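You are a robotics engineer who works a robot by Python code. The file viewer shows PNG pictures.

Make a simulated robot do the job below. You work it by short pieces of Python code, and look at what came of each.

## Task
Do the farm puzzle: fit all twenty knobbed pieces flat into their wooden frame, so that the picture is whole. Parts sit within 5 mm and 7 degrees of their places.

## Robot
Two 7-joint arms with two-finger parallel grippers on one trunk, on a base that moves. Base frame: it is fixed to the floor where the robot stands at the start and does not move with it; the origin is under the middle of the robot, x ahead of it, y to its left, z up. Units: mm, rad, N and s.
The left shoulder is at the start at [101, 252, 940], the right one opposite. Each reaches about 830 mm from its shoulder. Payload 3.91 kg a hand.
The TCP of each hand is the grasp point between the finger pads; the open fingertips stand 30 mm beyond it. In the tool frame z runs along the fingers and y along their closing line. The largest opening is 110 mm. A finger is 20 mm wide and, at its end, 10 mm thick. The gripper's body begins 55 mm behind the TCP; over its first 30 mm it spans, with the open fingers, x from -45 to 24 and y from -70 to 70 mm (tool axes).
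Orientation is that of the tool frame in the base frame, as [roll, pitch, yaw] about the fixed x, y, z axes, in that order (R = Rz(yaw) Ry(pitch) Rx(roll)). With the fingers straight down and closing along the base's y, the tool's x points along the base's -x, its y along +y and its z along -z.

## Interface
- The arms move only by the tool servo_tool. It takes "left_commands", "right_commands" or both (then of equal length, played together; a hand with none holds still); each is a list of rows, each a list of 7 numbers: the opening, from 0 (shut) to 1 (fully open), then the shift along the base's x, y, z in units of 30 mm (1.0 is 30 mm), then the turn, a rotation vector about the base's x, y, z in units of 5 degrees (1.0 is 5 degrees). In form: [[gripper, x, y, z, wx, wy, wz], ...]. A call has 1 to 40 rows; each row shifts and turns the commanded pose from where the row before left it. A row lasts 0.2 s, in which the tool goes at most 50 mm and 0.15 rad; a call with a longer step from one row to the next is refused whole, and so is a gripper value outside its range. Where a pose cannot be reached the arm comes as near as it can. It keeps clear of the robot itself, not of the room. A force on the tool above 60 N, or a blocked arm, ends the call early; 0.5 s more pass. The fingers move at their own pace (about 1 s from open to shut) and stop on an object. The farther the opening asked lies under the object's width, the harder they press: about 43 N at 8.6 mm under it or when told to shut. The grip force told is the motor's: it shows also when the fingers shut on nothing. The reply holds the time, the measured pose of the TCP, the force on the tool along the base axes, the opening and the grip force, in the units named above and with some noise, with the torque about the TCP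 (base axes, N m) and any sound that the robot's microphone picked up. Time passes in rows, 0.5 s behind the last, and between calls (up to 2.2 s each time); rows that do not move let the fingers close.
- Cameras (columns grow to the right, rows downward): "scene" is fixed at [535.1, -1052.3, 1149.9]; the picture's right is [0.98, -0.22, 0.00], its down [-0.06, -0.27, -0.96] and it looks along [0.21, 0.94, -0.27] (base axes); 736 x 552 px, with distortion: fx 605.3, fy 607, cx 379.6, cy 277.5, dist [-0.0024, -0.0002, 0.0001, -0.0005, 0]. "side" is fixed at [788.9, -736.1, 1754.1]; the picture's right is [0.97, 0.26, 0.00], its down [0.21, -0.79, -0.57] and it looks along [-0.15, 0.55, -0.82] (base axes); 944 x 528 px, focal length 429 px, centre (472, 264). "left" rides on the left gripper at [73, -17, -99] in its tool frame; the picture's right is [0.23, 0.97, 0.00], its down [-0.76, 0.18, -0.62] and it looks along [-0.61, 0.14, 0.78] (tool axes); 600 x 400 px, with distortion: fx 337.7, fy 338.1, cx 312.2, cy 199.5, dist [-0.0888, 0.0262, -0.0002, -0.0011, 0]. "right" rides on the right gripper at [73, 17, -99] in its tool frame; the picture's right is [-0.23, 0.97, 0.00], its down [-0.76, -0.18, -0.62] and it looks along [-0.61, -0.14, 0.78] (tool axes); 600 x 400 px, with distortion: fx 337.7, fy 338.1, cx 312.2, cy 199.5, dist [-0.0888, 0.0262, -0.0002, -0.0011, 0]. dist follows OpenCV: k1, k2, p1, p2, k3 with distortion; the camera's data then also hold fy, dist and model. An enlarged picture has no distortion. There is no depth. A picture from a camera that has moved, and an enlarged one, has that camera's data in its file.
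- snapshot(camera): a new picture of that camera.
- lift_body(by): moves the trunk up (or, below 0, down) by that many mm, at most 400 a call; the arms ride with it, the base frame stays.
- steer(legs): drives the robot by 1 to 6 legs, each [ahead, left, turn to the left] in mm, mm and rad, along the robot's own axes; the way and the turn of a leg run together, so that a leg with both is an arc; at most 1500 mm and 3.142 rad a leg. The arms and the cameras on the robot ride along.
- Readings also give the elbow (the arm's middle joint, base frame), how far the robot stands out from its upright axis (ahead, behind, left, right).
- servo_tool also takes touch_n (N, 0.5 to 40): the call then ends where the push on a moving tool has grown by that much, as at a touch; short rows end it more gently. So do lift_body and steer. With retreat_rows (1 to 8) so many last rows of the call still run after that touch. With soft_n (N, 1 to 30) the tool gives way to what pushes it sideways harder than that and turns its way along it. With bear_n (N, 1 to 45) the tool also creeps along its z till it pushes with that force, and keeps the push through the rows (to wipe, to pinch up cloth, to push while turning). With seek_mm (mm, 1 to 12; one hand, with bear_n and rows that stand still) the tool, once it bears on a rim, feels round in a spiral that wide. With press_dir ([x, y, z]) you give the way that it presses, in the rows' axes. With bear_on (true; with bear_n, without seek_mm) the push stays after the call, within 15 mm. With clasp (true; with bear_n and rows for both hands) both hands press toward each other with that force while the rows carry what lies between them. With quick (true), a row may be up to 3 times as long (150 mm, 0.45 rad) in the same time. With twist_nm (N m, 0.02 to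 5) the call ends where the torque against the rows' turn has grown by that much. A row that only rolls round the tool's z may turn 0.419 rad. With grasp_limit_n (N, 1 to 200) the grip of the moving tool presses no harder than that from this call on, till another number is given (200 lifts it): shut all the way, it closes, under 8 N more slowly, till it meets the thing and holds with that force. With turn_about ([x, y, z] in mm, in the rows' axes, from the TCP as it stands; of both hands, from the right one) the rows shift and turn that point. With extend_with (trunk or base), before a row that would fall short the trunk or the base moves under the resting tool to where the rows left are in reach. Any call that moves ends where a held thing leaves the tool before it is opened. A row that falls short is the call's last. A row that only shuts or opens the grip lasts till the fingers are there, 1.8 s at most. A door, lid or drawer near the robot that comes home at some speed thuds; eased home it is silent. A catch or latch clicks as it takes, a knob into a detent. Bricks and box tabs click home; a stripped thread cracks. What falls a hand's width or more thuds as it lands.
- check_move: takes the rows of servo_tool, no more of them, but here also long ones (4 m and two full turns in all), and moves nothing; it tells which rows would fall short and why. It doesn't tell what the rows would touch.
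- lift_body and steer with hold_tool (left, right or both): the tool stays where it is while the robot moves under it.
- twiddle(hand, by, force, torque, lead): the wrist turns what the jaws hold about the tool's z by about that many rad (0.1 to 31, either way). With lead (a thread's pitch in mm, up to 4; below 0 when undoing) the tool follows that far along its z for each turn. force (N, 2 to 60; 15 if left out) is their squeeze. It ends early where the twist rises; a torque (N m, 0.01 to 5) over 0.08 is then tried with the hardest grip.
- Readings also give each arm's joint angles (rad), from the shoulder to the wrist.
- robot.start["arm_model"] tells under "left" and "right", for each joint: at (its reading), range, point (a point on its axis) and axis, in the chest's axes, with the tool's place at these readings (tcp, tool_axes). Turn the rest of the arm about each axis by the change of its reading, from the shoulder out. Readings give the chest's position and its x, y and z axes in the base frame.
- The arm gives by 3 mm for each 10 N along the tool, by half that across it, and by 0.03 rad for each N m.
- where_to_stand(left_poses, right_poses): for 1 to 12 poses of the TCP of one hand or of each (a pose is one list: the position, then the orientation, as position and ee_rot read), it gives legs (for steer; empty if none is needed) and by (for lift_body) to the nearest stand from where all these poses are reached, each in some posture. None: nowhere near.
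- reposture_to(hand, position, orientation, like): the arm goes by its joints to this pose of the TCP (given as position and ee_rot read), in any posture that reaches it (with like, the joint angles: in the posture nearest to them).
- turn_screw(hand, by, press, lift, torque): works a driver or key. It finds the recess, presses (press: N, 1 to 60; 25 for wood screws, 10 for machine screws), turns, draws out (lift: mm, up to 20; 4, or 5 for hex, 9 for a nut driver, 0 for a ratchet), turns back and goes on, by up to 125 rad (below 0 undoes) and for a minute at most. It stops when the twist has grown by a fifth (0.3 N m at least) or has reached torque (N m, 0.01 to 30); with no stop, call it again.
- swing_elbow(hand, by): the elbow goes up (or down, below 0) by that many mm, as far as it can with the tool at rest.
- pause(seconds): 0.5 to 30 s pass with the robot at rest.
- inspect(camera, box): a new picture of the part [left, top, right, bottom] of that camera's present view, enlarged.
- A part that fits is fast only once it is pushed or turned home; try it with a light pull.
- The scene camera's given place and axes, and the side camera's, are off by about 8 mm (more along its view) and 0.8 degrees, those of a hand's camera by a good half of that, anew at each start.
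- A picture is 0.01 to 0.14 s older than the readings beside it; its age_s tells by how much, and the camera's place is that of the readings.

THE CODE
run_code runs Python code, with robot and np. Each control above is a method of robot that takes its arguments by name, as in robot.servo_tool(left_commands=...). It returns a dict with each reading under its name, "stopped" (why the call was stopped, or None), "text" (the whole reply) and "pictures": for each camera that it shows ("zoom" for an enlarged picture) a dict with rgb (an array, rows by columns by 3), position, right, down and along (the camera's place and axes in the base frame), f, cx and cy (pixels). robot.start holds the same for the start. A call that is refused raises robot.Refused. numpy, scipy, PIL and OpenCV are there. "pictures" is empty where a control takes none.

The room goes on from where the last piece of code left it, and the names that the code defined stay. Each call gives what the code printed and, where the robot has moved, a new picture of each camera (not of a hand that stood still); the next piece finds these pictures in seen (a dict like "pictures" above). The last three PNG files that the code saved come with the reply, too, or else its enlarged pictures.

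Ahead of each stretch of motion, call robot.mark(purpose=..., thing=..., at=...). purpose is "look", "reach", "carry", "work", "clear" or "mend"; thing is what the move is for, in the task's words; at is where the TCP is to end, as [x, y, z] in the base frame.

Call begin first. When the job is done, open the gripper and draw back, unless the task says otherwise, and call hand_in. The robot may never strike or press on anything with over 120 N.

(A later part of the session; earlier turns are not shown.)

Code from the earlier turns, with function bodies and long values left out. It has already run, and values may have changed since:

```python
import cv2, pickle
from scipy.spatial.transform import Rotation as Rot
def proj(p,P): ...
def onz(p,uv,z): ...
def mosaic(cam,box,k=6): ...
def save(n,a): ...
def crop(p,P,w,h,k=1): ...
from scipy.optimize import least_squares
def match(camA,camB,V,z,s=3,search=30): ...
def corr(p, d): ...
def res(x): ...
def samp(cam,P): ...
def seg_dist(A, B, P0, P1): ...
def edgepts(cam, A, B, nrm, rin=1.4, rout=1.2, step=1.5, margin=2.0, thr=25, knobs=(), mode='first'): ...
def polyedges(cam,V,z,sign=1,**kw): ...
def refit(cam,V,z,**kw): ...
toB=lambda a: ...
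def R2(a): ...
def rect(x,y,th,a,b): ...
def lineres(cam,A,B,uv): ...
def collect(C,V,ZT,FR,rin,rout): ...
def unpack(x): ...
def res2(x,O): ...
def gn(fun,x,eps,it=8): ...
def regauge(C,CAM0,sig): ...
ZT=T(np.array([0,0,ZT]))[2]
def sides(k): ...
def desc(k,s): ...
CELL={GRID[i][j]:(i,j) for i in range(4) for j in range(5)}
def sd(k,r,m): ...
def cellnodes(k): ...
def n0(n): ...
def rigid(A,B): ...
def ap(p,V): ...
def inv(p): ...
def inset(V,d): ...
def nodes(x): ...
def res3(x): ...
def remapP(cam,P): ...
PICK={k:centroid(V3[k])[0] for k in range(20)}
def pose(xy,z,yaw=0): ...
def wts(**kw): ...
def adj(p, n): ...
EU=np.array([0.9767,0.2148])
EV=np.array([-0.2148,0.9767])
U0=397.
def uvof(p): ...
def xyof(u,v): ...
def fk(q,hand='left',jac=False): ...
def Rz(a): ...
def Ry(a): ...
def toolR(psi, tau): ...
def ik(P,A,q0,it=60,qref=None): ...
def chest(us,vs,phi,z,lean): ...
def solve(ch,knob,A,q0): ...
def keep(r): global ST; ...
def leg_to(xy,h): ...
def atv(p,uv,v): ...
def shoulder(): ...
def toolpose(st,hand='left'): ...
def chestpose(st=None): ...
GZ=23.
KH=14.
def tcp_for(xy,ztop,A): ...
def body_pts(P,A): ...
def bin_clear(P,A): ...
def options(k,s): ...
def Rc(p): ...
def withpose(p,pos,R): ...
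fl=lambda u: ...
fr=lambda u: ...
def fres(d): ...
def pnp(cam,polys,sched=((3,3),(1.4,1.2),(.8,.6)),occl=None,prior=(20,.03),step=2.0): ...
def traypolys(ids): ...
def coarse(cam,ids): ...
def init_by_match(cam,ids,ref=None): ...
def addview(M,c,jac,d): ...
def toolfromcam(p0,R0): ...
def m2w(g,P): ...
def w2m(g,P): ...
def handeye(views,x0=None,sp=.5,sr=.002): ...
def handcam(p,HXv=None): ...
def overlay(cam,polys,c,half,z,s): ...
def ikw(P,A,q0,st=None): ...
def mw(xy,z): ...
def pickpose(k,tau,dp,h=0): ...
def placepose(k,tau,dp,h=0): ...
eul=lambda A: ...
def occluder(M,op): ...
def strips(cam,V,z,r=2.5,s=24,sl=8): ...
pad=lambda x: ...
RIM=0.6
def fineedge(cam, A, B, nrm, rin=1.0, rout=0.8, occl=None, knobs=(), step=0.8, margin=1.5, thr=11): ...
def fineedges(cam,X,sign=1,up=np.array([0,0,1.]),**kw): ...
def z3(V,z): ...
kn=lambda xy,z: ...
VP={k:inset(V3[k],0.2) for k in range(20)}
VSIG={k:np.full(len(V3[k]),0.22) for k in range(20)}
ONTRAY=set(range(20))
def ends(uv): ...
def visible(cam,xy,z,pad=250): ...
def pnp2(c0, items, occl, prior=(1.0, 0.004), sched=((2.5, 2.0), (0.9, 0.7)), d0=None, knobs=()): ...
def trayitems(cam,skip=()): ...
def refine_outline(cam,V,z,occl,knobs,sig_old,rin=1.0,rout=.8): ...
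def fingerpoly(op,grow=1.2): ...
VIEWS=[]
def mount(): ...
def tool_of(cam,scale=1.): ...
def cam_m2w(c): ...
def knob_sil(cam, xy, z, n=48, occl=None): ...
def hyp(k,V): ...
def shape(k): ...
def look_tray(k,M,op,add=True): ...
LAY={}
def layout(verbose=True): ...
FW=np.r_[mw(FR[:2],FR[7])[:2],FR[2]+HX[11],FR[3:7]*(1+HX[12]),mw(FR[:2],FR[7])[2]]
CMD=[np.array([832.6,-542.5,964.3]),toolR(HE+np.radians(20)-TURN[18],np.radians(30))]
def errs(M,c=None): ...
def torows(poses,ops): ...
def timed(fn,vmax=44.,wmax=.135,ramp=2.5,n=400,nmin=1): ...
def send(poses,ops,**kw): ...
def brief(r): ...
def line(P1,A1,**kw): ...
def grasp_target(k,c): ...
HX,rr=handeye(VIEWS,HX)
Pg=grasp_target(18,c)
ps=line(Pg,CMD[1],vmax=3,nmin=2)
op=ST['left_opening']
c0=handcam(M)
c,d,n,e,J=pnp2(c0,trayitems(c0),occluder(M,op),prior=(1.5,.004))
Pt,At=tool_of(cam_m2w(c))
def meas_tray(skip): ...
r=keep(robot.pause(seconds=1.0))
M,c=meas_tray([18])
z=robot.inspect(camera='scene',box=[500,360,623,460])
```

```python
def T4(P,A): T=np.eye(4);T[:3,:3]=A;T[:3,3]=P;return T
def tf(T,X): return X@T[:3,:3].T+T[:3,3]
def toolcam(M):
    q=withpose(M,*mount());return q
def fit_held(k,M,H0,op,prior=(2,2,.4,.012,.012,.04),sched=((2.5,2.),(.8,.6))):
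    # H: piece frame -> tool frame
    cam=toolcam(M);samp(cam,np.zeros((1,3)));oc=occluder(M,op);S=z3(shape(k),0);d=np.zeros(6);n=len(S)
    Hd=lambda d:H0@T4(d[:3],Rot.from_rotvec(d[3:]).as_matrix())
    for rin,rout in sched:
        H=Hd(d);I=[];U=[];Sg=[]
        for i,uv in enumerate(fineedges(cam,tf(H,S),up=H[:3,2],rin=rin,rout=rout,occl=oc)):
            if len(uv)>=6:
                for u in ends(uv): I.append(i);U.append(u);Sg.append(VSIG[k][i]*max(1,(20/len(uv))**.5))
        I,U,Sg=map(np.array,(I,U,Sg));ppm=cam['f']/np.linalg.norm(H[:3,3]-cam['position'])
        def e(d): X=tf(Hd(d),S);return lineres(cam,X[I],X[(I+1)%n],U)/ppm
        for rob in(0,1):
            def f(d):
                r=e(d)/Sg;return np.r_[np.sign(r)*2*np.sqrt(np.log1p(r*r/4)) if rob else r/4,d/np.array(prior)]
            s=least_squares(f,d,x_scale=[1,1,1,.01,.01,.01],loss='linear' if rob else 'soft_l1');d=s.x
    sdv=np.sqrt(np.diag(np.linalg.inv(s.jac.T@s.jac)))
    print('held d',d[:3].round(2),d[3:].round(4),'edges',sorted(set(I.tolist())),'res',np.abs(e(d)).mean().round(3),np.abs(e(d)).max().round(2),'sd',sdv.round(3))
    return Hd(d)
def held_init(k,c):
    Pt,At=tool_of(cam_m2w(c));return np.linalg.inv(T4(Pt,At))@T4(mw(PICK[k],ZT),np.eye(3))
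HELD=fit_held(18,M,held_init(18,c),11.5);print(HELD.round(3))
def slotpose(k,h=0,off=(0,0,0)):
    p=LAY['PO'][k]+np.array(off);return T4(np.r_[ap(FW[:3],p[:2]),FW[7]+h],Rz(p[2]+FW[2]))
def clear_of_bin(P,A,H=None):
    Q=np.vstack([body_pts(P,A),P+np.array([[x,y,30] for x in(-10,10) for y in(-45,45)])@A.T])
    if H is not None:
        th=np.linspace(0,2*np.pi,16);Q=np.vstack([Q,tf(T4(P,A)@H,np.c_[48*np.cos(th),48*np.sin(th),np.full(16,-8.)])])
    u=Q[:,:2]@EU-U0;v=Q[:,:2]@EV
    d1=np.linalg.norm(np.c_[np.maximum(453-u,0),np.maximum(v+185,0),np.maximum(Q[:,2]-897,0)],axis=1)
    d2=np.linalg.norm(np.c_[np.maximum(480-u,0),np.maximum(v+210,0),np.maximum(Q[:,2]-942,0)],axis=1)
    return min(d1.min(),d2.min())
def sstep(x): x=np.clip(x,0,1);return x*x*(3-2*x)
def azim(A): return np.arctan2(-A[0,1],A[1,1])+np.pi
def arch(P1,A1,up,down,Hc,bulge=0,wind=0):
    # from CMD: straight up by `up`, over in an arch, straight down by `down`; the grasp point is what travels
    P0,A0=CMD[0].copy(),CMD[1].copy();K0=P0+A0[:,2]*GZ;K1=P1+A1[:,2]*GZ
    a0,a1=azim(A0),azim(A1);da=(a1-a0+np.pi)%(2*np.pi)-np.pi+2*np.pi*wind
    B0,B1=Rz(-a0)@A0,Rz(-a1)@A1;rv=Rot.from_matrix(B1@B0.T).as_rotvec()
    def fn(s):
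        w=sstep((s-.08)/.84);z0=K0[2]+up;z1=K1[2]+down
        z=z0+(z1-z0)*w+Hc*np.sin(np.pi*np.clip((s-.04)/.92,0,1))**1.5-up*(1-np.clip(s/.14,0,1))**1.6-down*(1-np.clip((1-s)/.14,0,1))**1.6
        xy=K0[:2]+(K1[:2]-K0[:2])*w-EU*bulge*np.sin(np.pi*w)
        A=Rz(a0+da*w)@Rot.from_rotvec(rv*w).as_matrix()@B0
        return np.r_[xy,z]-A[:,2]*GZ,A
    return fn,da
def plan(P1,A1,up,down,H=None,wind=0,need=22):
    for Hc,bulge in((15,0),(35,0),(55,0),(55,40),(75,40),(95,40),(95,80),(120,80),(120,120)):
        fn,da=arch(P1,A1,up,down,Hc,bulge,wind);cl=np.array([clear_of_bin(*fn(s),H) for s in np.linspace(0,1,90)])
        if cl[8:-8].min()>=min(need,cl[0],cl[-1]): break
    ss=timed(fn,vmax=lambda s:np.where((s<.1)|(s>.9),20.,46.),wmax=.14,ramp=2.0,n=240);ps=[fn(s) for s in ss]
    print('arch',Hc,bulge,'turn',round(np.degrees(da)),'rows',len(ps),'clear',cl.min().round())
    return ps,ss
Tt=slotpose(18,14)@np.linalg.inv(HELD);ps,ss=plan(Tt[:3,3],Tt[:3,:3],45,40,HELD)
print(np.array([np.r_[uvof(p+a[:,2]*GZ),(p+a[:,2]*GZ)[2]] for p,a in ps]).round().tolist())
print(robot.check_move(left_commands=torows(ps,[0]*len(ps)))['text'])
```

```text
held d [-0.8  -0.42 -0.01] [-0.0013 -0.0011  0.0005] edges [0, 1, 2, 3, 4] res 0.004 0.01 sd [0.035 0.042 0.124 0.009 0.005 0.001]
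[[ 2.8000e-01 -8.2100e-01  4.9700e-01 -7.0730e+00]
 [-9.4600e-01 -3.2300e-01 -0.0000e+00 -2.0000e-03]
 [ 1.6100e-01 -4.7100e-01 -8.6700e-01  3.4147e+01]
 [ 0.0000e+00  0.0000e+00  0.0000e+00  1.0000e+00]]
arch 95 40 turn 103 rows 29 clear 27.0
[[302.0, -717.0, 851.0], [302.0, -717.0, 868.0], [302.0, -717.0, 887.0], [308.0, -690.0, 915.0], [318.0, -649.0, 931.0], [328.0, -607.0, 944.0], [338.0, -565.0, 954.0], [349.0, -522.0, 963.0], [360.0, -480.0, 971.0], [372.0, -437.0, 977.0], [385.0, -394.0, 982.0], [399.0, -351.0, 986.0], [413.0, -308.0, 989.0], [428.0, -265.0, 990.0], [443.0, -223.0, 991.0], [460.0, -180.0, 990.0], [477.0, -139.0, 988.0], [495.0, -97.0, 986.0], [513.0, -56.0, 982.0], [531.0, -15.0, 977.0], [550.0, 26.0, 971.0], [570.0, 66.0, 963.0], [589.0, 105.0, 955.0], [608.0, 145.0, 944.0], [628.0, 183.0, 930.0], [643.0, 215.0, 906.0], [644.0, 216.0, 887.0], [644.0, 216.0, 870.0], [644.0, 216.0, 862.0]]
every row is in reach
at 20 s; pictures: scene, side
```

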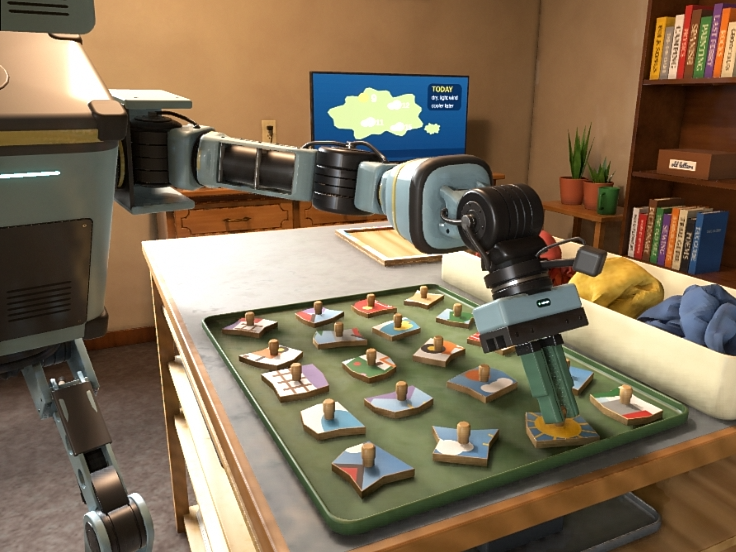

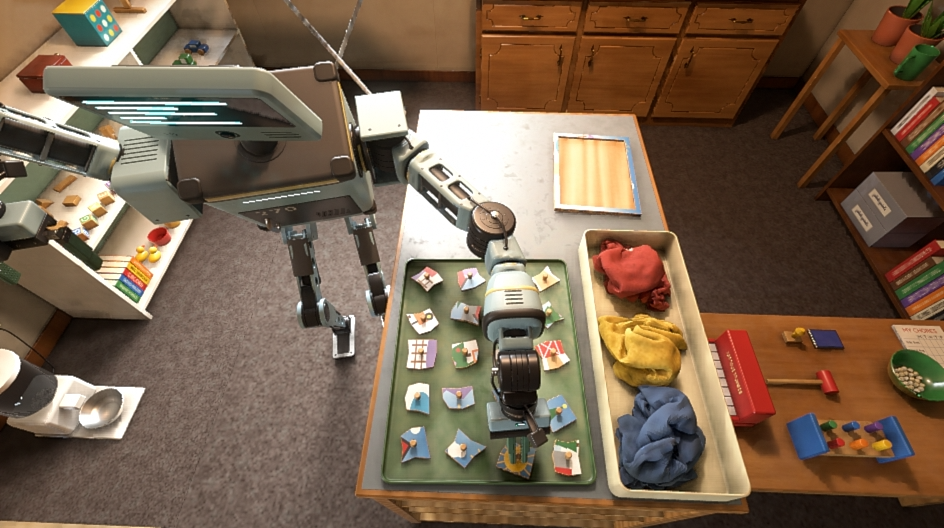

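```python
fn,da=arch(Tt[:3,3],Tt[:3,:3],45,40,95,40);s_stop=ss[22]
f1=lambda s:fn(s*s_stop)
s1=timed(f1,vmax=lambda s:np.where(s*s_stop<.1,20.,46.),wmax=.14,ramp=2.0,n=240);ps=[f1(s) for s in s1]
robot.mark(purpose='carry',thing='the sun piece',at=[float(v) for v in (slotpose(18,0)@np.linalg.inv(HELD))[:3,3]])
r=send(ps,[0]*len(ps));brief(r);ONTRAY.discard(18)
MF1=mosaic('left',[0,0,600,300]);errs(MF1)
```

```text
t 24.7 pos [930.0, 313.3, 976.4] F [-0.1, 0.3, -0.1] op 11.5 grip 43.0 q [2.285, 2.307, -1.33, 1.429, -1.997, 1.457, 0.501] []
cam-cmd [1.45 4.79 2.13] [ 0.0052  0.0058 -0.0038]
at 25 s; pictures: scene, left, side, 453_zoom.png, 454_zoom.png, 455_zoom.png
```

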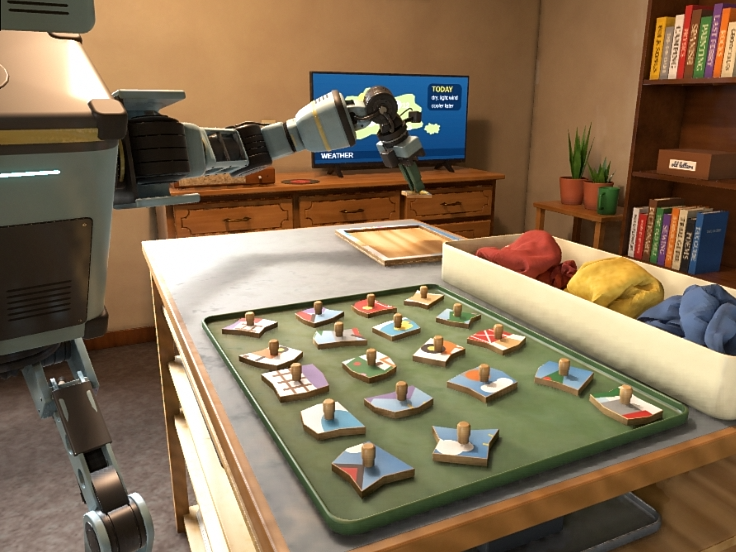

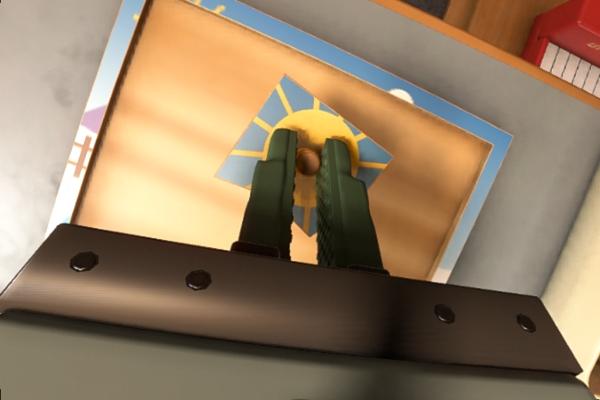

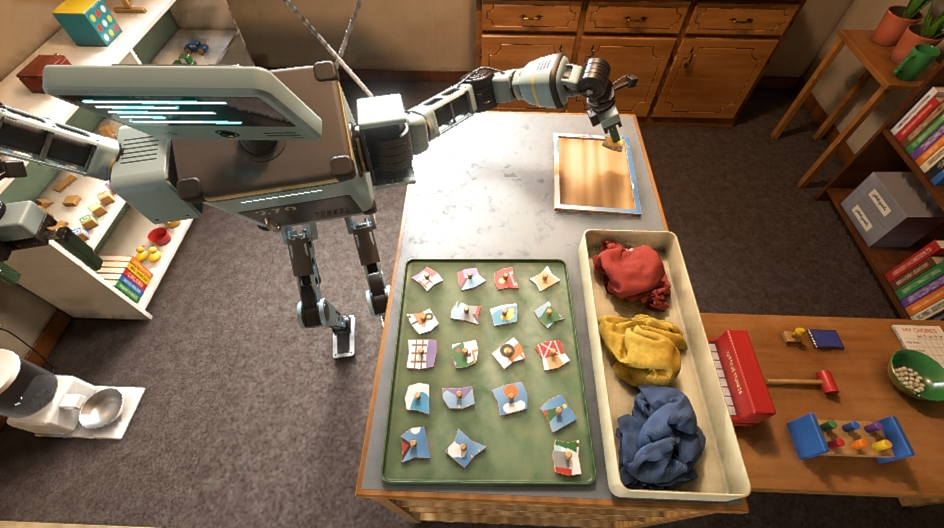

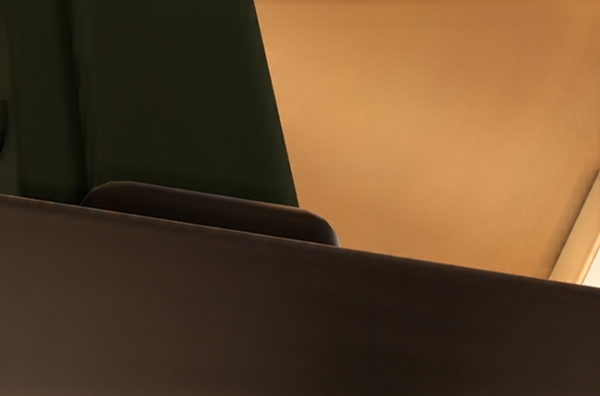

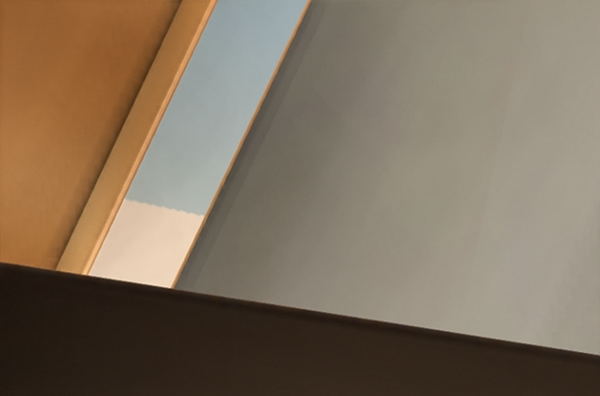

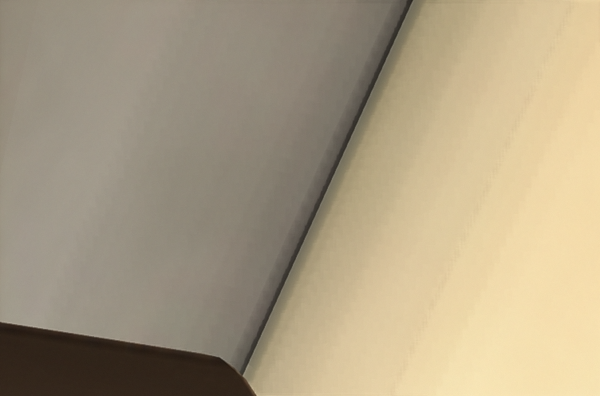

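```python
errs(robot.snapshot(camera='left')['pictures']['left'])
for _ in range(2):
    r=keep(robot.pause(seconds=0.5));brief(r);errs(robot.snapshot(camera='left')['pictures']['left'])
print(CMD[0],r['left_elbow'],r['chest position'])
MF1=mosaic('left',[0,0,600,300]);errs(MF1)
def worldcam(p):
    P,A=toolfromcam(p['position'],Rc(p));mp,mr=mount();return withpose(p,P+A@mp,A@mr)
cw=worldcam(MF1)
save('o1.png',overlay(cw,[(rect(*FW[:5]),FW[7],(0,255,255)),(rect(*FW[:3],*FW[5:7]),FW[7],(0,255,255))],FW[:2]+[50,0],(130,200),FW[7],3.5))
```

```text
cam-cmd [1.45 4.79 2.13] [ 0.0052  0.0058 -0.0038]
t 25.2 pos [929.9, 313.0, 976.5] F [-0.4, 0.0, 0.1] op 11.5 grip 43.5 q [2.285, 2.307, -1.33, 1.431, -1.997, 1.457, 0.503] []
cam-cmd [1.44 4.54 2.24] [ 0.0047  0.0058 -0.004 ]
t 25.7 pos [929.9, 313.0, 976.5] F [-1.1, -1.3, -0.2] op 11.5 grip 42.8 q [2.285, 2.307, -1.33, 1.431, -1.997, 1.457, 0.503] []
cam-cmd [1.45 4.51 2.24] [ 0.0045  0.0058 -0.004 ]
[929.55349978 310.87955525 974.46162017] [550.4, 307.6, 1046.4] [170.0, -90.0, 1080.3]
cam-cmd [1.45 4.51 2.24] [ 0.0045  0.0058 -0.004 ]
at 26 s; pictures: scene, side, o1.png
```

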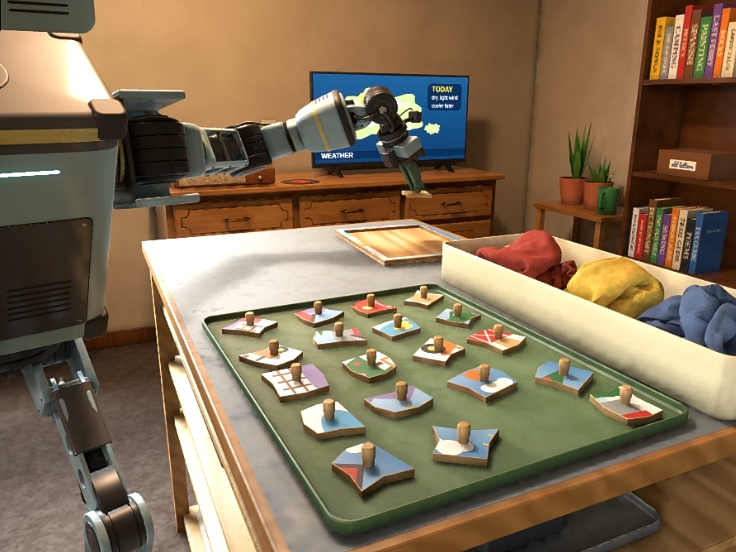

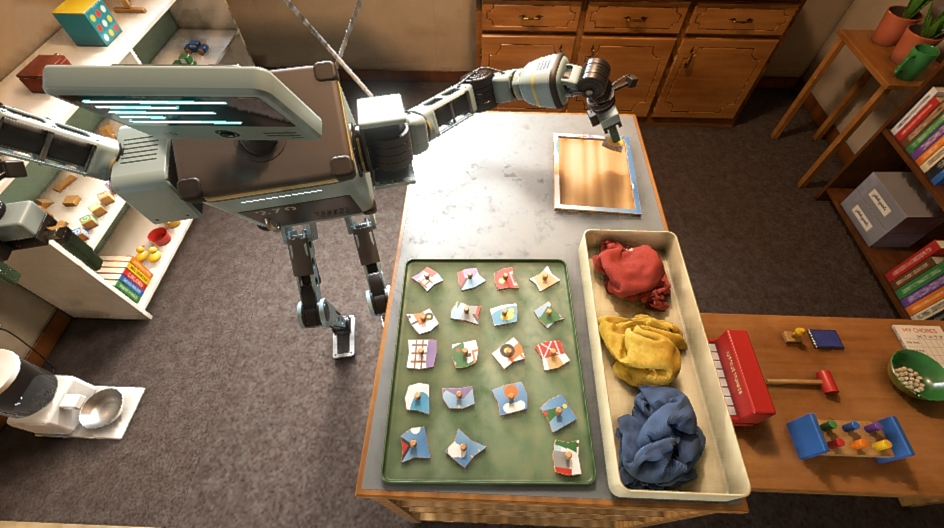

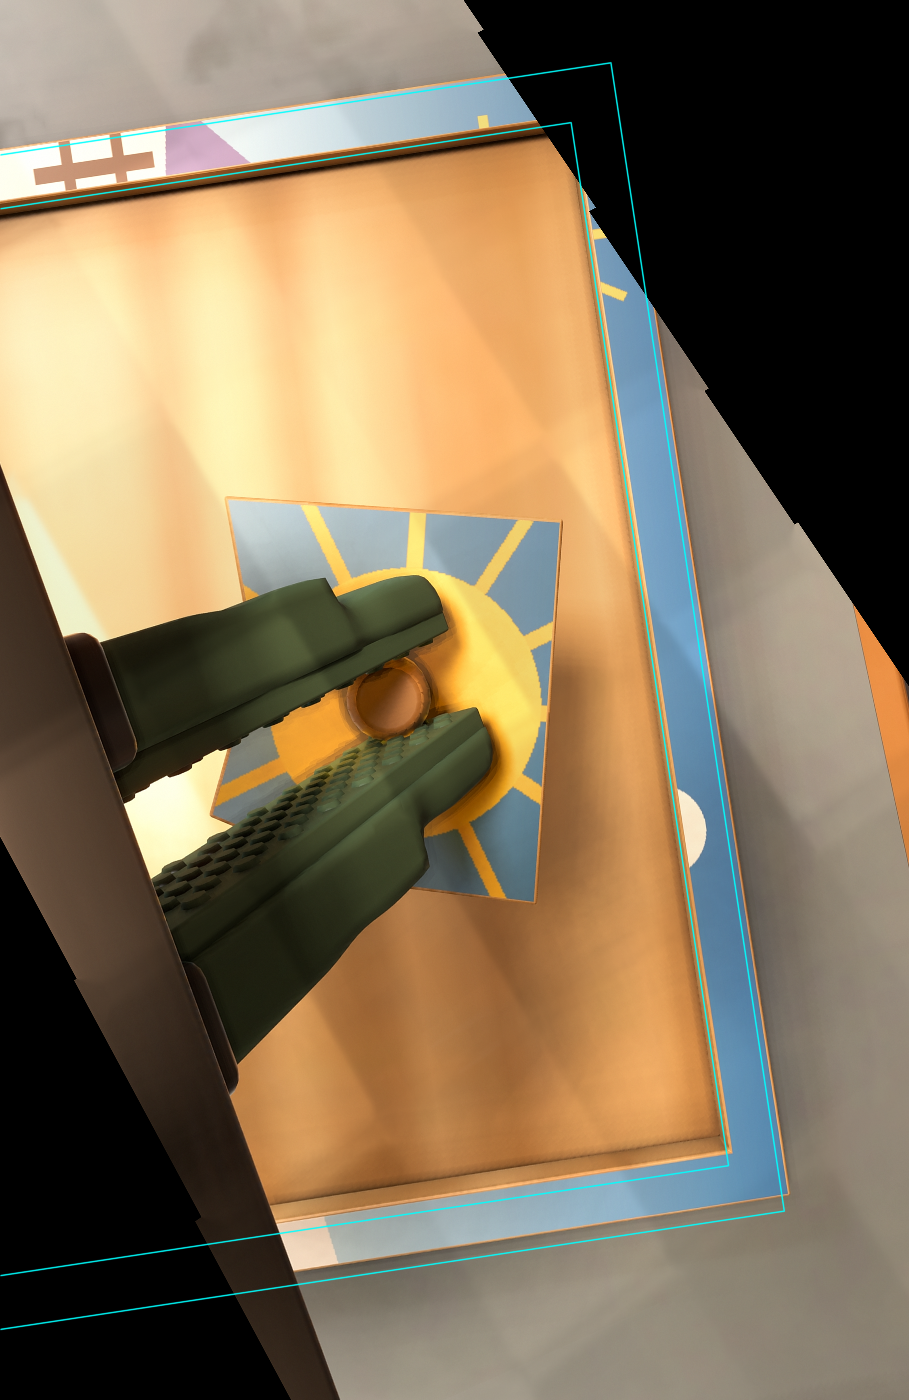

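```python
def occluder2(M,op,k=None,H=None):
    oc=occluder(M,op);m=oc.mask
    if k is not None:
        cam=toolcam(M);S=inset(shape(k),-1.3)
        for z in(0,-4,-8.5): cv2.fillPoly(m,[np.round(proj(cam,tf(H,z3(S,z)))).astype(np.int32)],1)
    return oc
H1=fit_held(18,MF1,HELD,11.5,prior=(.5,.5,.4,.012,.012,.02),sched=((1.,1.),(.6,.5)))
oc=occluder2(MF1,11.5,18,H1)
def frameitems(dims):
    out=[]
    for W,sg in((rect(0,0,0,*dims[:2]),-1),(rect(0,0,0,*dims[2:]),1)): out.append((z3(W,0),sg,np.full(4,.3),[]))
    return out
TFW=lambda:T4(np.r_[FW[:2],FW[7]],Rz(FW[2]))
def camin(T,c): Ti=np.linalg.inv(T);return withpose(c,tf(Ti,c['position']),Ti[:3,:3]@Rc(c))
cf0=camin(TFW(),cw)
c,d,n,e,J=pnp2(cf0,frameitems(FW[3:7]),oc,prior=(3,.004),sched=((5,5),(2,2),(1.2,1.)));print(d.round(4),n,e)
for X,sg,_,_ in frameitems(FW[3:7]):
    for i,uv in enumerate(fineedges(c,X,sg,rin=1.5,rout=1.5,occl=oc)):
        if len(uv): print(sg,i,len(uv),onz(c,ends(uv),0)[:,:2].round(2).tolist())
save('o1.png',np.hstack([overlay(c,[(rect(0,0,0,*FW[3:5]),0,(0,255,255)),(rect(0,0,0,*FW[5:7]),0,(0,255,255))],cc,(20,20),0,16) for cc in((105,-150),(60,152))]))
```

```text
held d [ 0.01  0.   -0.02] [-0.0011  0.0009 -0.0003] edges [0, 1, 2, 3, 4] res 0.006 0.02 sd [0.034 0.042 0.124 0.009 0.005 0.001]
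[-2.4675e+00 -2.1800e+00  2.1741e+00 -7.0000e-04 -8.0000e-04 -9.0000e-04] 6 0.37917898163007624
-1 0 161 [[-3.82, -151.55], [85.44, -151.39]]
-1 1 341 [[106.8, -109.54], [106.76, 79.28]]
-1 2 173 [[47.81, 151.55], [-65.39, 151.69]]
1 0 171 [[0.69, -165.62], [97.82, -165.33]]
1 1 316 [[120.79, -127.75], [120.77, 47.99]]
1 2 217 [[60.48, 165.59], [-59.89, 165.8]]
at 26 s; pictures: o1.png
```

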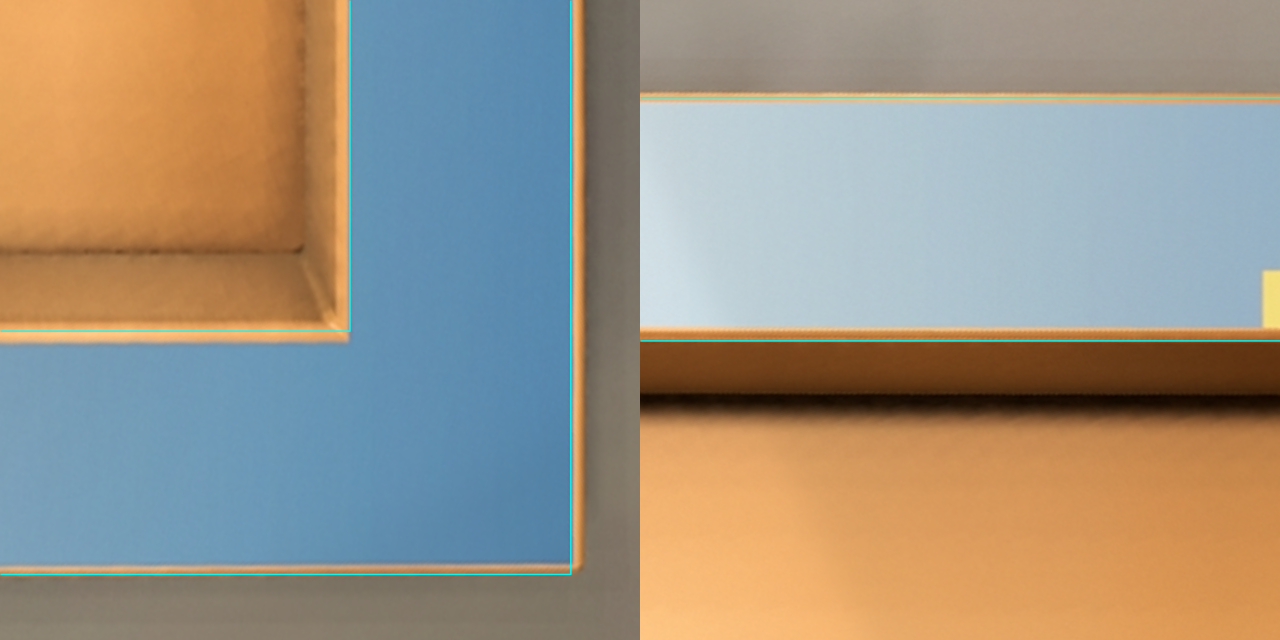

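```python
FD=np.array([214.2,302.6,242.2,330.6])
c,d,n,e,J=pnp2(cf0,frameitems(FD),oc,prior=(3,.004),sched=((5,5),(2,2),(1.2,1.)));print(d.round(4),n,e)
FW[:2]-=R2(FW[2])@d[:2];FW[7]-=d[2];FW[2]-=d[5];FW[3:7]=FD;print(FW)
HELD=H1
Tt=slotpose(18,13,(-.5,-.5,0))@np.linalg.inv(HELD)
def descend_path(P1,A1,down):
    P0,A0=CMD[0].copy(),CMD[1].copy();rv=Rot.from_matrix(A1@A0.T).as_rotvec()
    def fn(s):
        w=1-(1-min(1,s/.8))**2
        return np.r_[P0[:2]+(P1-P0)[:2]*w,P0[2]+(P1-P0)[2]*s],Rot.from_rotvec(rv*w).as_matrix()@A0
    return [fn(s) for s in timed(fn,vmax=lambda s:np.where(s>.75,15.,36.),ramp=2.,n=100)]
ps=descend_path(Tt[:3,3],Tt[:3,:3],30);chk=robot.check_move(left_commands=torows(ps,[0]*len(ps)))['text'];print(len(ps),chk)
def hshot(box=[90,0,530,290]):
    M=mosaic('left',box);return M
if 'every row' in chk:
    r=send(ps,[0]*len(ps));brief(r);M=hshot();errs(M);save('o1.png',cv2.resize(M['rgb'],None,fx=.5,fy=.5,interpolation=cv2.INTER_AREA))
```

```text
[-2.4489e+00 -2.1284e+00  1.7038e+00 -1.2000e-03 -2.4000e-03 -1.0000e-03] 6 0.04180358914635615
[9.12554405e+02 3.07198770e+02 1.50842966e-01 2.14200000e+02
 3.02600000e+02 2.42200000e+02 3.30600000e+02 8.33559296e+02]
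8 every row is in reach
t 27.6 pos [962.2, 429.6, 881.0] F [-0.2, 0.4, 0.2] op 11.5 grip 42.8 q [2.431, 2.176, -1.513, 0.857, -2.079, 1.196, 0.349] []
cam-cmd [-0.86  0.73  0.86] [ 0.0031  0.0028 -0.0014]
at 28 s; pictures: scene, left, side, o1.png
```

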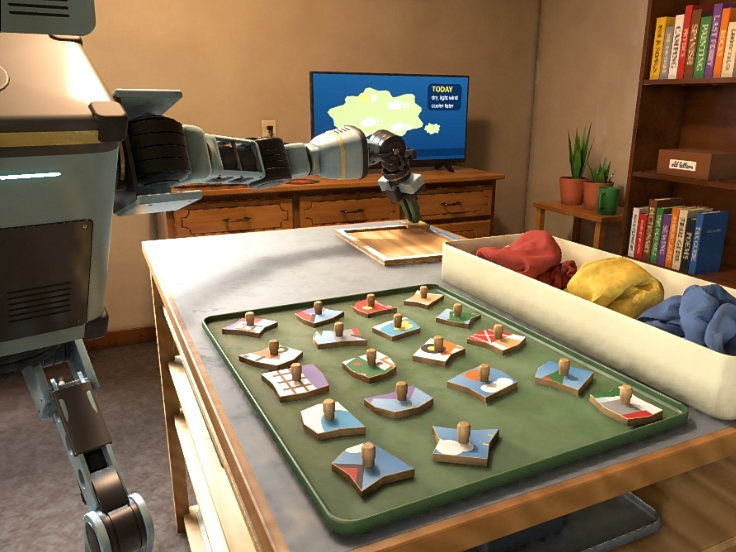

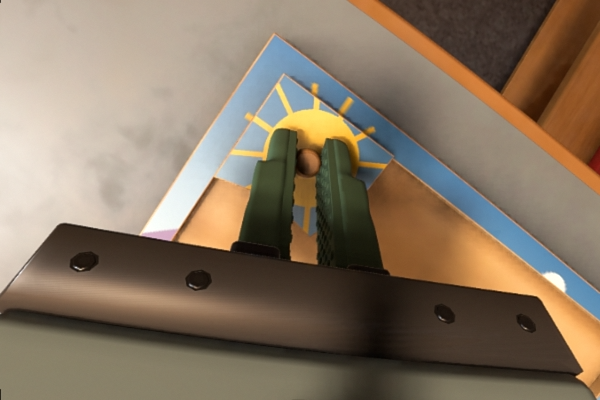

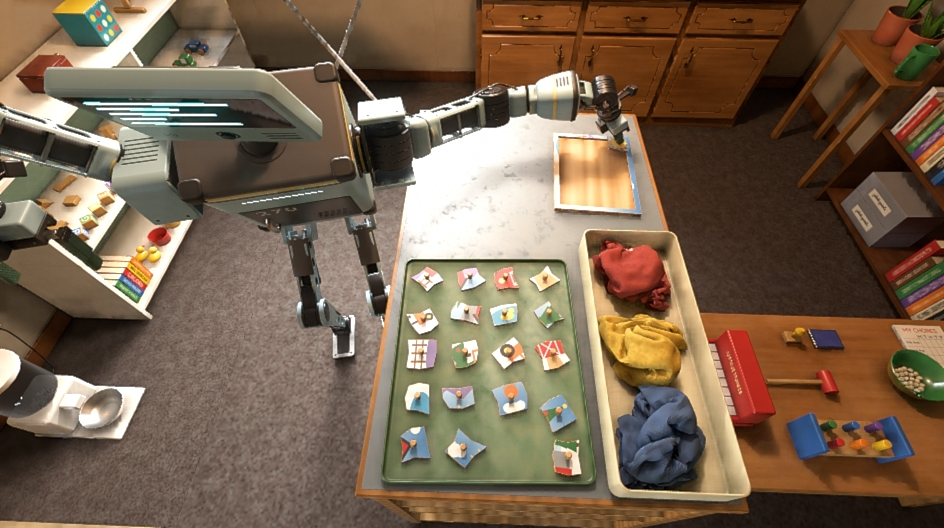

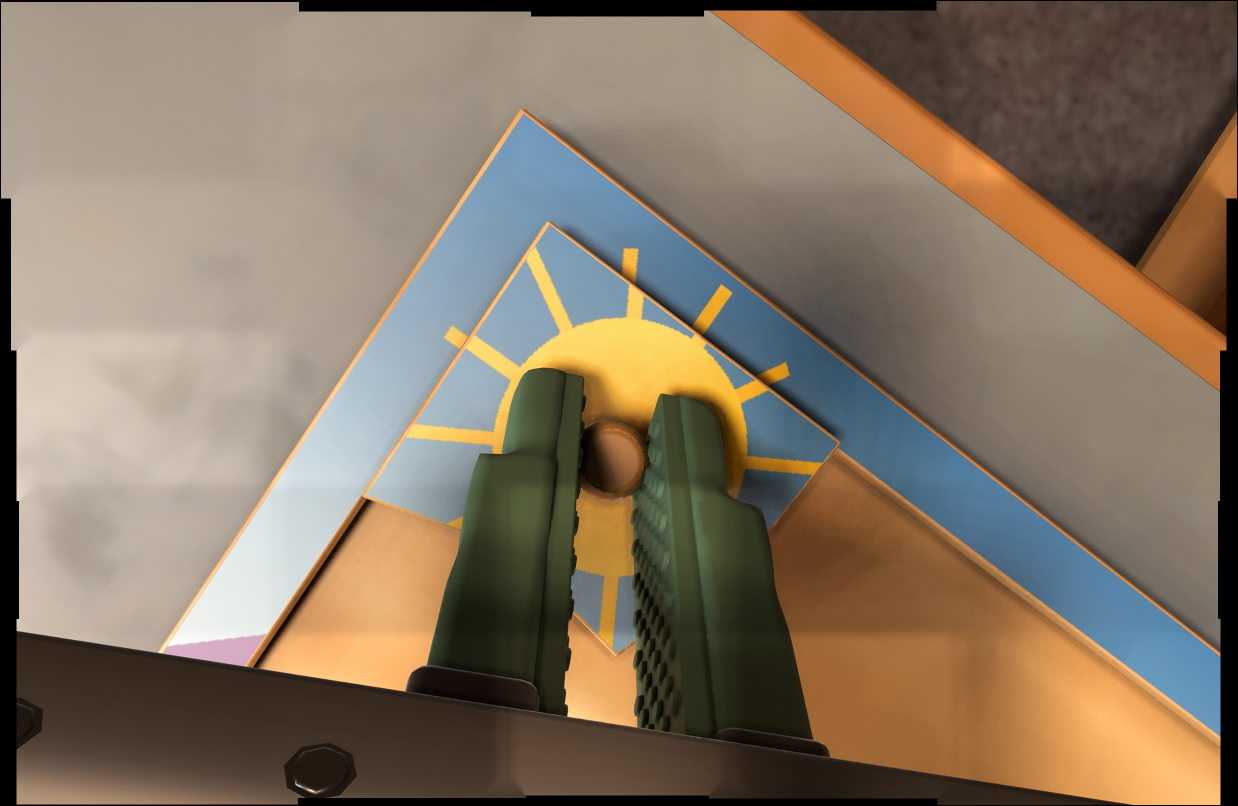

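```python
PLACED={}   # k -> (a,b,yaw) in frame axes
FSIG=.04
def scene_items(cam,sigp=.12):
    it=[(X,sg,np.full(4,FSIG),[]) for X,sg,_,_ in frameitems(FD)]
    for k,p in PLACED.items():
        if visible(cam,p[:2],0,pad=350): it.append((z3(ap(p,shape(k)),DZP),1,np.hypot(VSIG[k],sigp),[]))
    return it
DZP=0.
def allknobs(): return [kn(p[:2],0)[0] for p in PLACED.values()]
def pose_in_frame(c,H):
    Pt,At=tool_of(c);T=T4(Pt,At)@H;return T
def describe(T): return np.r_[T[:3,3],np.arctan2(T[1,0],T[0,0])],np.array([T[0,2],T[1,2]])
def wrap(a): return (a+np.pi)%(2*np.pi)-np.pi
def look_frame(k,M,op,refit=True,prior=(1.3,.003)):
    global HELD
    if refit: HELD=fit_held(k,M,HELD,op,prior=(.5,.5,.15,.004,.004,.02),sched=((1.,1.),(.6,.5)))
    oc=occluder2(M,op,k,HELD);cf0=camin(TFW(),worldcam(M))
    c,d,n,e,J=pnp2(cf0,scene_items(cf0),oc,prior=prior,sched=((3,3),(1.2,1.),(.6,.5)),knobs=allknobs())
    T=pose_in_frame(c,HELD);p,tl=describe(T);nom=LAY['PO'][k]
    print('cam d',d[:3].round(2),d[3:].round(4),n,round(e,3),'| piece-nominal',(p[:2]-nom[:2]).round(2),'h',p[2].round(2),'yaw deg',np.degrees(wrap(p[3]-nom[2])).round(2),'tilt',tl.round(4))
    return c,T,oc
c,T,oc=look_frame(18,M,11.5)
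RIMF=.7
def segdist(Pts,V):
    A=V;B=np.roll(V,-1,0);d=B-A;t=np.clip(((Pts[:,None]-A)*d).sum(2)/(d*d).sum(1),0,1)
    D=np.linalg.norm(Pts[:,None]-A-t[...,None]*d,axis=2).min(1)
    ins=np.array([cv2.pointPolygonTest(V.astype(np.float32),(float(x),float(y)),False)>0 for x,y in Pts]);return np.where(ins,-D,D)
def gaps(k,p,placed=None):
    placed=PLACED if placed is None else placed
    V=ap(p,inset(shape(k),-RIM));i,j=CELL[k];o={}
    if i==3:o['far']=FD[0]/2-RIMF-V[:,0].max()
    if i==0:o['near']=FD[0]/2-RIMF+V[:,0].min()
    if j==4:o['left']=FD[1]/2-RIMF-V[:,1].max()
    if j==0:o['right']=FD[1]/2-RIMF+V[:,1].min()
    for q,pq in placed.items():
        if q!=k and max(abs(CELL[q][0]-i),abs(CELL[q][1]-j))==1:
            W=ap(pq,inset(shape(q),-RIM));o[q]=min(segdist(V,W).min(),segdist(W,V).min())
    return {a:round(float(b),2) for a,b in o.items()}
p,tl=describe(T);print(gaps(18,p[[0,1,3]]),gaps(18,LAY['PO'][18]))
for X,sg,_,_ in frameitems(FD):
    for i,uv in enumerate(fineedges(c,X,sg,rin=.8,rout=.8,occl=oc)):
        if len(uv): print(sg,i,len(uv),onz(c,ends(uv),0)[:,:2].round(2).tolist())
z=robot.inspect(camera='scene',box=[370,190,470,265]);save('o1.png',z['pictures']['zoom']['rgb'])
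save('o2.png',strips(c,np.array([[107.1,40],[107.1,80],[60,151.3],[20,151.3]])[[0,1,2,3]],0,s=40))
```

```text
held d [ 0.01 -0.02  0.02] [ 0.0001 -0.0004 -0.0001] edges [0, 1, 2, 3, 4] res 0.011 0.03 sd [0.031 0.029 0.089 0.004 0.003 0.001]
cam d [ 0.53 -0.48 -0.09] [-0.0014 -0.0032  0.0004] 4 0.01 | piece-nominal [-0.24 -0.23] h 13.8 yaw deg -0.06 tilt [-0.0008 -0.0025]
{'far': 0.45, 'left': 0.68} {'far': 0.18, 'left': 0.47}
-1 1 138 [[107.1, -15.34], [107.11, 61.26]]
-1 2 45 [[38.94, 151.2], [13.61, 151.3]]
1 1 228 [[121.1, 7.82], [121.09, 134.81]]
1 2 148 [[101.63, 165.3], [19.58, 165.34]]
at 28 s; pictures: o1.png, o2.png
```

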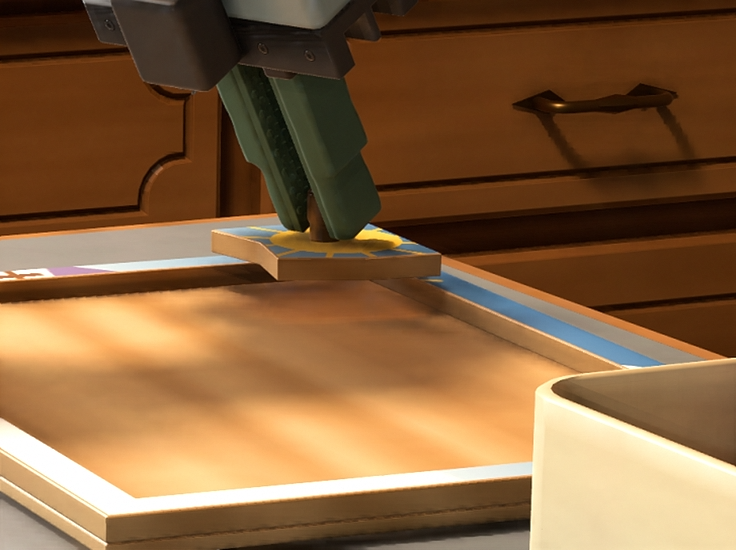

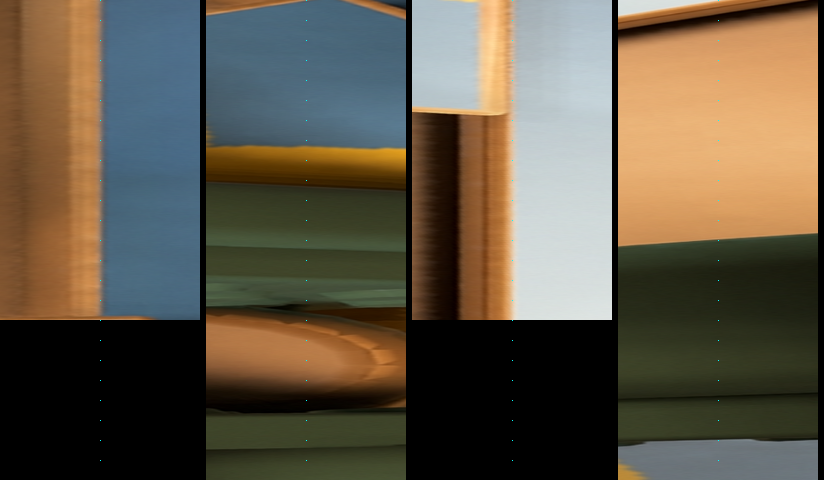

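```python
RIMF=.6
def step_to(T,dp,dyaw=0,tilt=None,nrows=2,op=0,**kw):
    # shift the held piece by dp (frame axes) and turn it about its knob
    Rf=Rz(FW[2]);K=CMD[0]+CMD[1]@HELD[:3,3];rv=np.array([0,0,dyaw])
    if tilt is not None: rv=rv+Rf@np.array([tilt[1],-tilt[0],0])
    P0,A0=CMD[0].copy(),CMD[1].copy();ps=[]
    for s in np.linspace(0,1,nrows+1)[1:]:
        R=Rot.from_rotvec(rv*s).as_matrix();ps.append((K+Rf@np.array(dp,float)*s+R@(P0-K),R@A0))
    return send(ps,[op]*len(ps),**kw)
r=step_to(T,(-.15,0,-4.5));brief(r)
M=hshot();c,T,oc=look_frame(18,M,11.5);p,tl=describe(T);print(gaps(18,p[[0,1,3]]))
z=robot.inspect(camera='scene',box=[370,190,470,265]);save('o1.png',z['pictures']['zoom']['rgb'])
```

```text
t 28.3 pos [961.4, 430.9, 876.0] F [-0.7, -0.3, -0.1] op 11.5 grip 42.9 q [2.438, 2.18, -1.529, 0.86, -2.079, 1.187, 0.353] []
held d [-0.    0.    0.01] [ 0.0001 -0.0003 -0.    ] edges [0, 1, 2, 3, 4] res 0.012 0.03 sd [0.031 0.029 0.089 0.004 0.003 0.001]
cam d [ 1.44 -0.72  0.1 ] [ 0.0001 -0.0042  0.0012] 4 0.014 | piece-nominal [-0.31 -0.02] h 8.61 yaw deg -0.08 tilt [-0.0003 -0.0022]
{'far': 0.61, 'left': 0.56}
at 28 s; pictures: scene, left, side, o1.png
```

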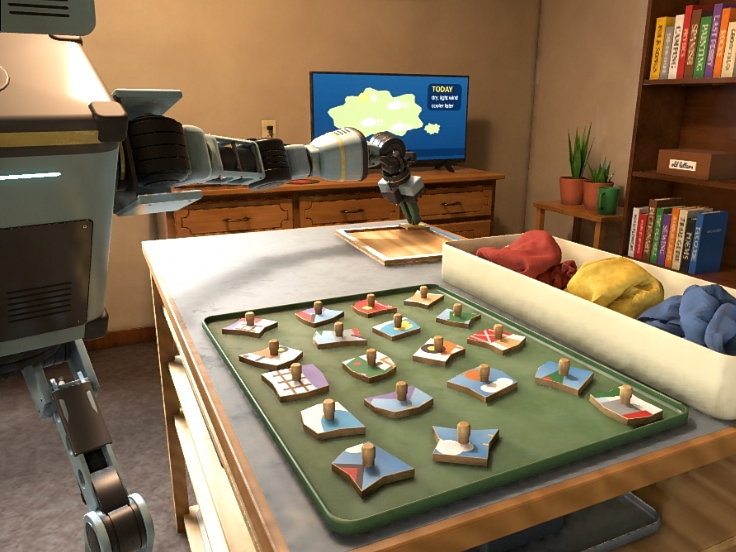

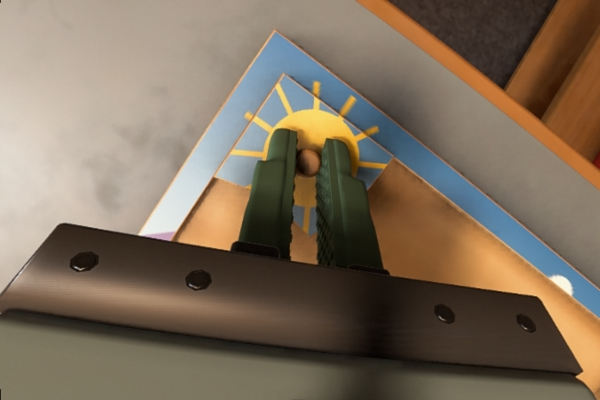

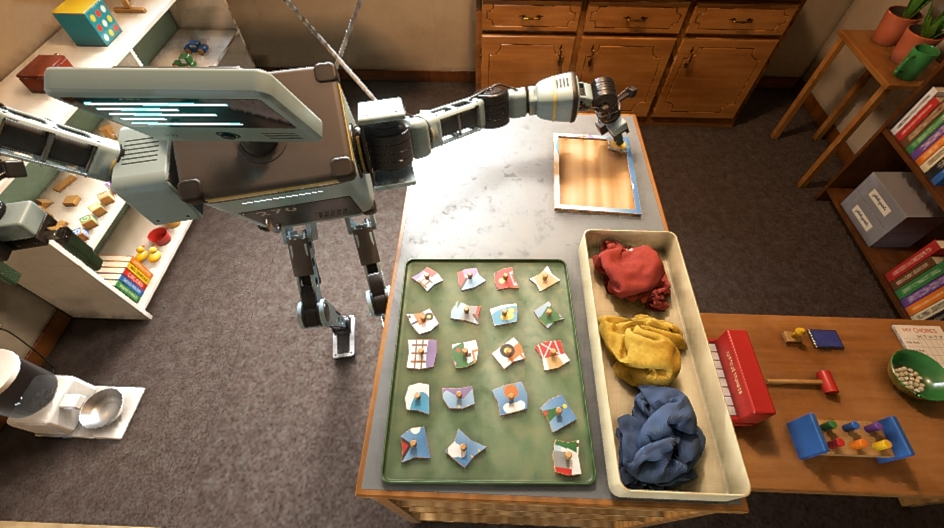

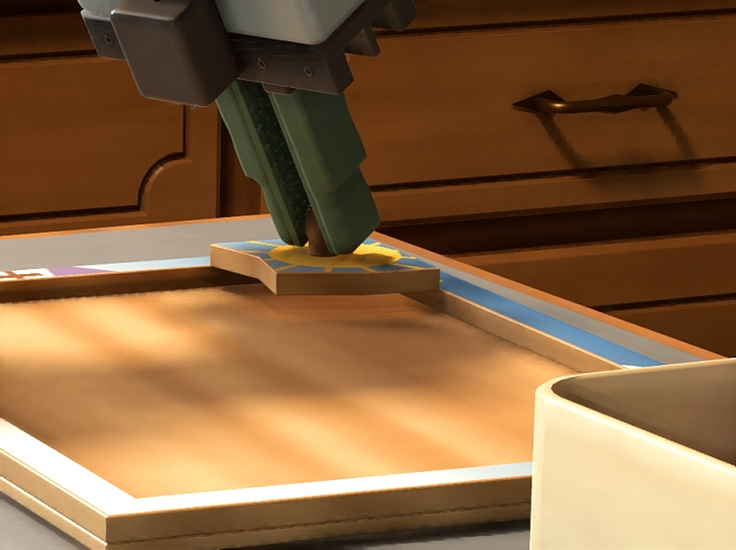

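```python
r=step_to(T,(0,-.1,-8.9),nrows=3,touch_n=5);brief(r);print(r['text'][-300:])
M=hshot();c,T,oc=look_frame(18,M,11.5);p,tl=describe(T);print(gaps(18,p[[0,1,3]]));errs(M)
z=robot.inspect(camera='scene',box=[370,190,470,265]);save('o1.png',z['pictures']['zoom']['rgb'])
save('o2.png',overlay(c,[],(78,122),(42,42),0,12))
```

```text
STOPPED stopped in row 3 (left hand): the force on the tool changed by as much as was asked; the commanded pose now lies on the row's line, as far along as the tool got
t 29.7 pos [963.2, 430.1, 867.3] F [-0.1, -0.5, 0.7] op 11.5 grip 43.1 q [2.452, 2.18, -1.553, 0.85, -2.075, 1.169, 0.353] []
ition: [169.1, -89.6, 1077.7]
chest axes: [[0.3809, -0.7582, -0.5292], [0.8936, 0.4489, 0.0001], [0.2375, -0.4729, 0.8485]]
stops so far: 1
stopped in row 3 (left hand): the force on the tool changed by as much as was asked; the commanded pose now lies on the row's line, as far along as the tool got
held d [-0.01 -0.02  0.02] [-0.0001  0.0003 -0.0006] edges [0, 1, 2, 3, 4] res 0.012 0.03 sd [0.031 0.029 0.089 0.004 0.003 0.001]
cam d [ 0.44  1.07 -1.31] [-0.0012 -0.0034  0.0012] 4 0.024 | piece-nominal [-0.12 -0.04] h 0.73 yaw deg -0.1 tilt [-0.0006 -0.0019]
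{'far': 0.42, 'left': 0.58}
cam-cmd [-0.37 -0.55 -6.52] [ 0.0022  0.0031 -0.0022]
at 30 s; pictures: scene, left, side, o1.png, o2.png
```

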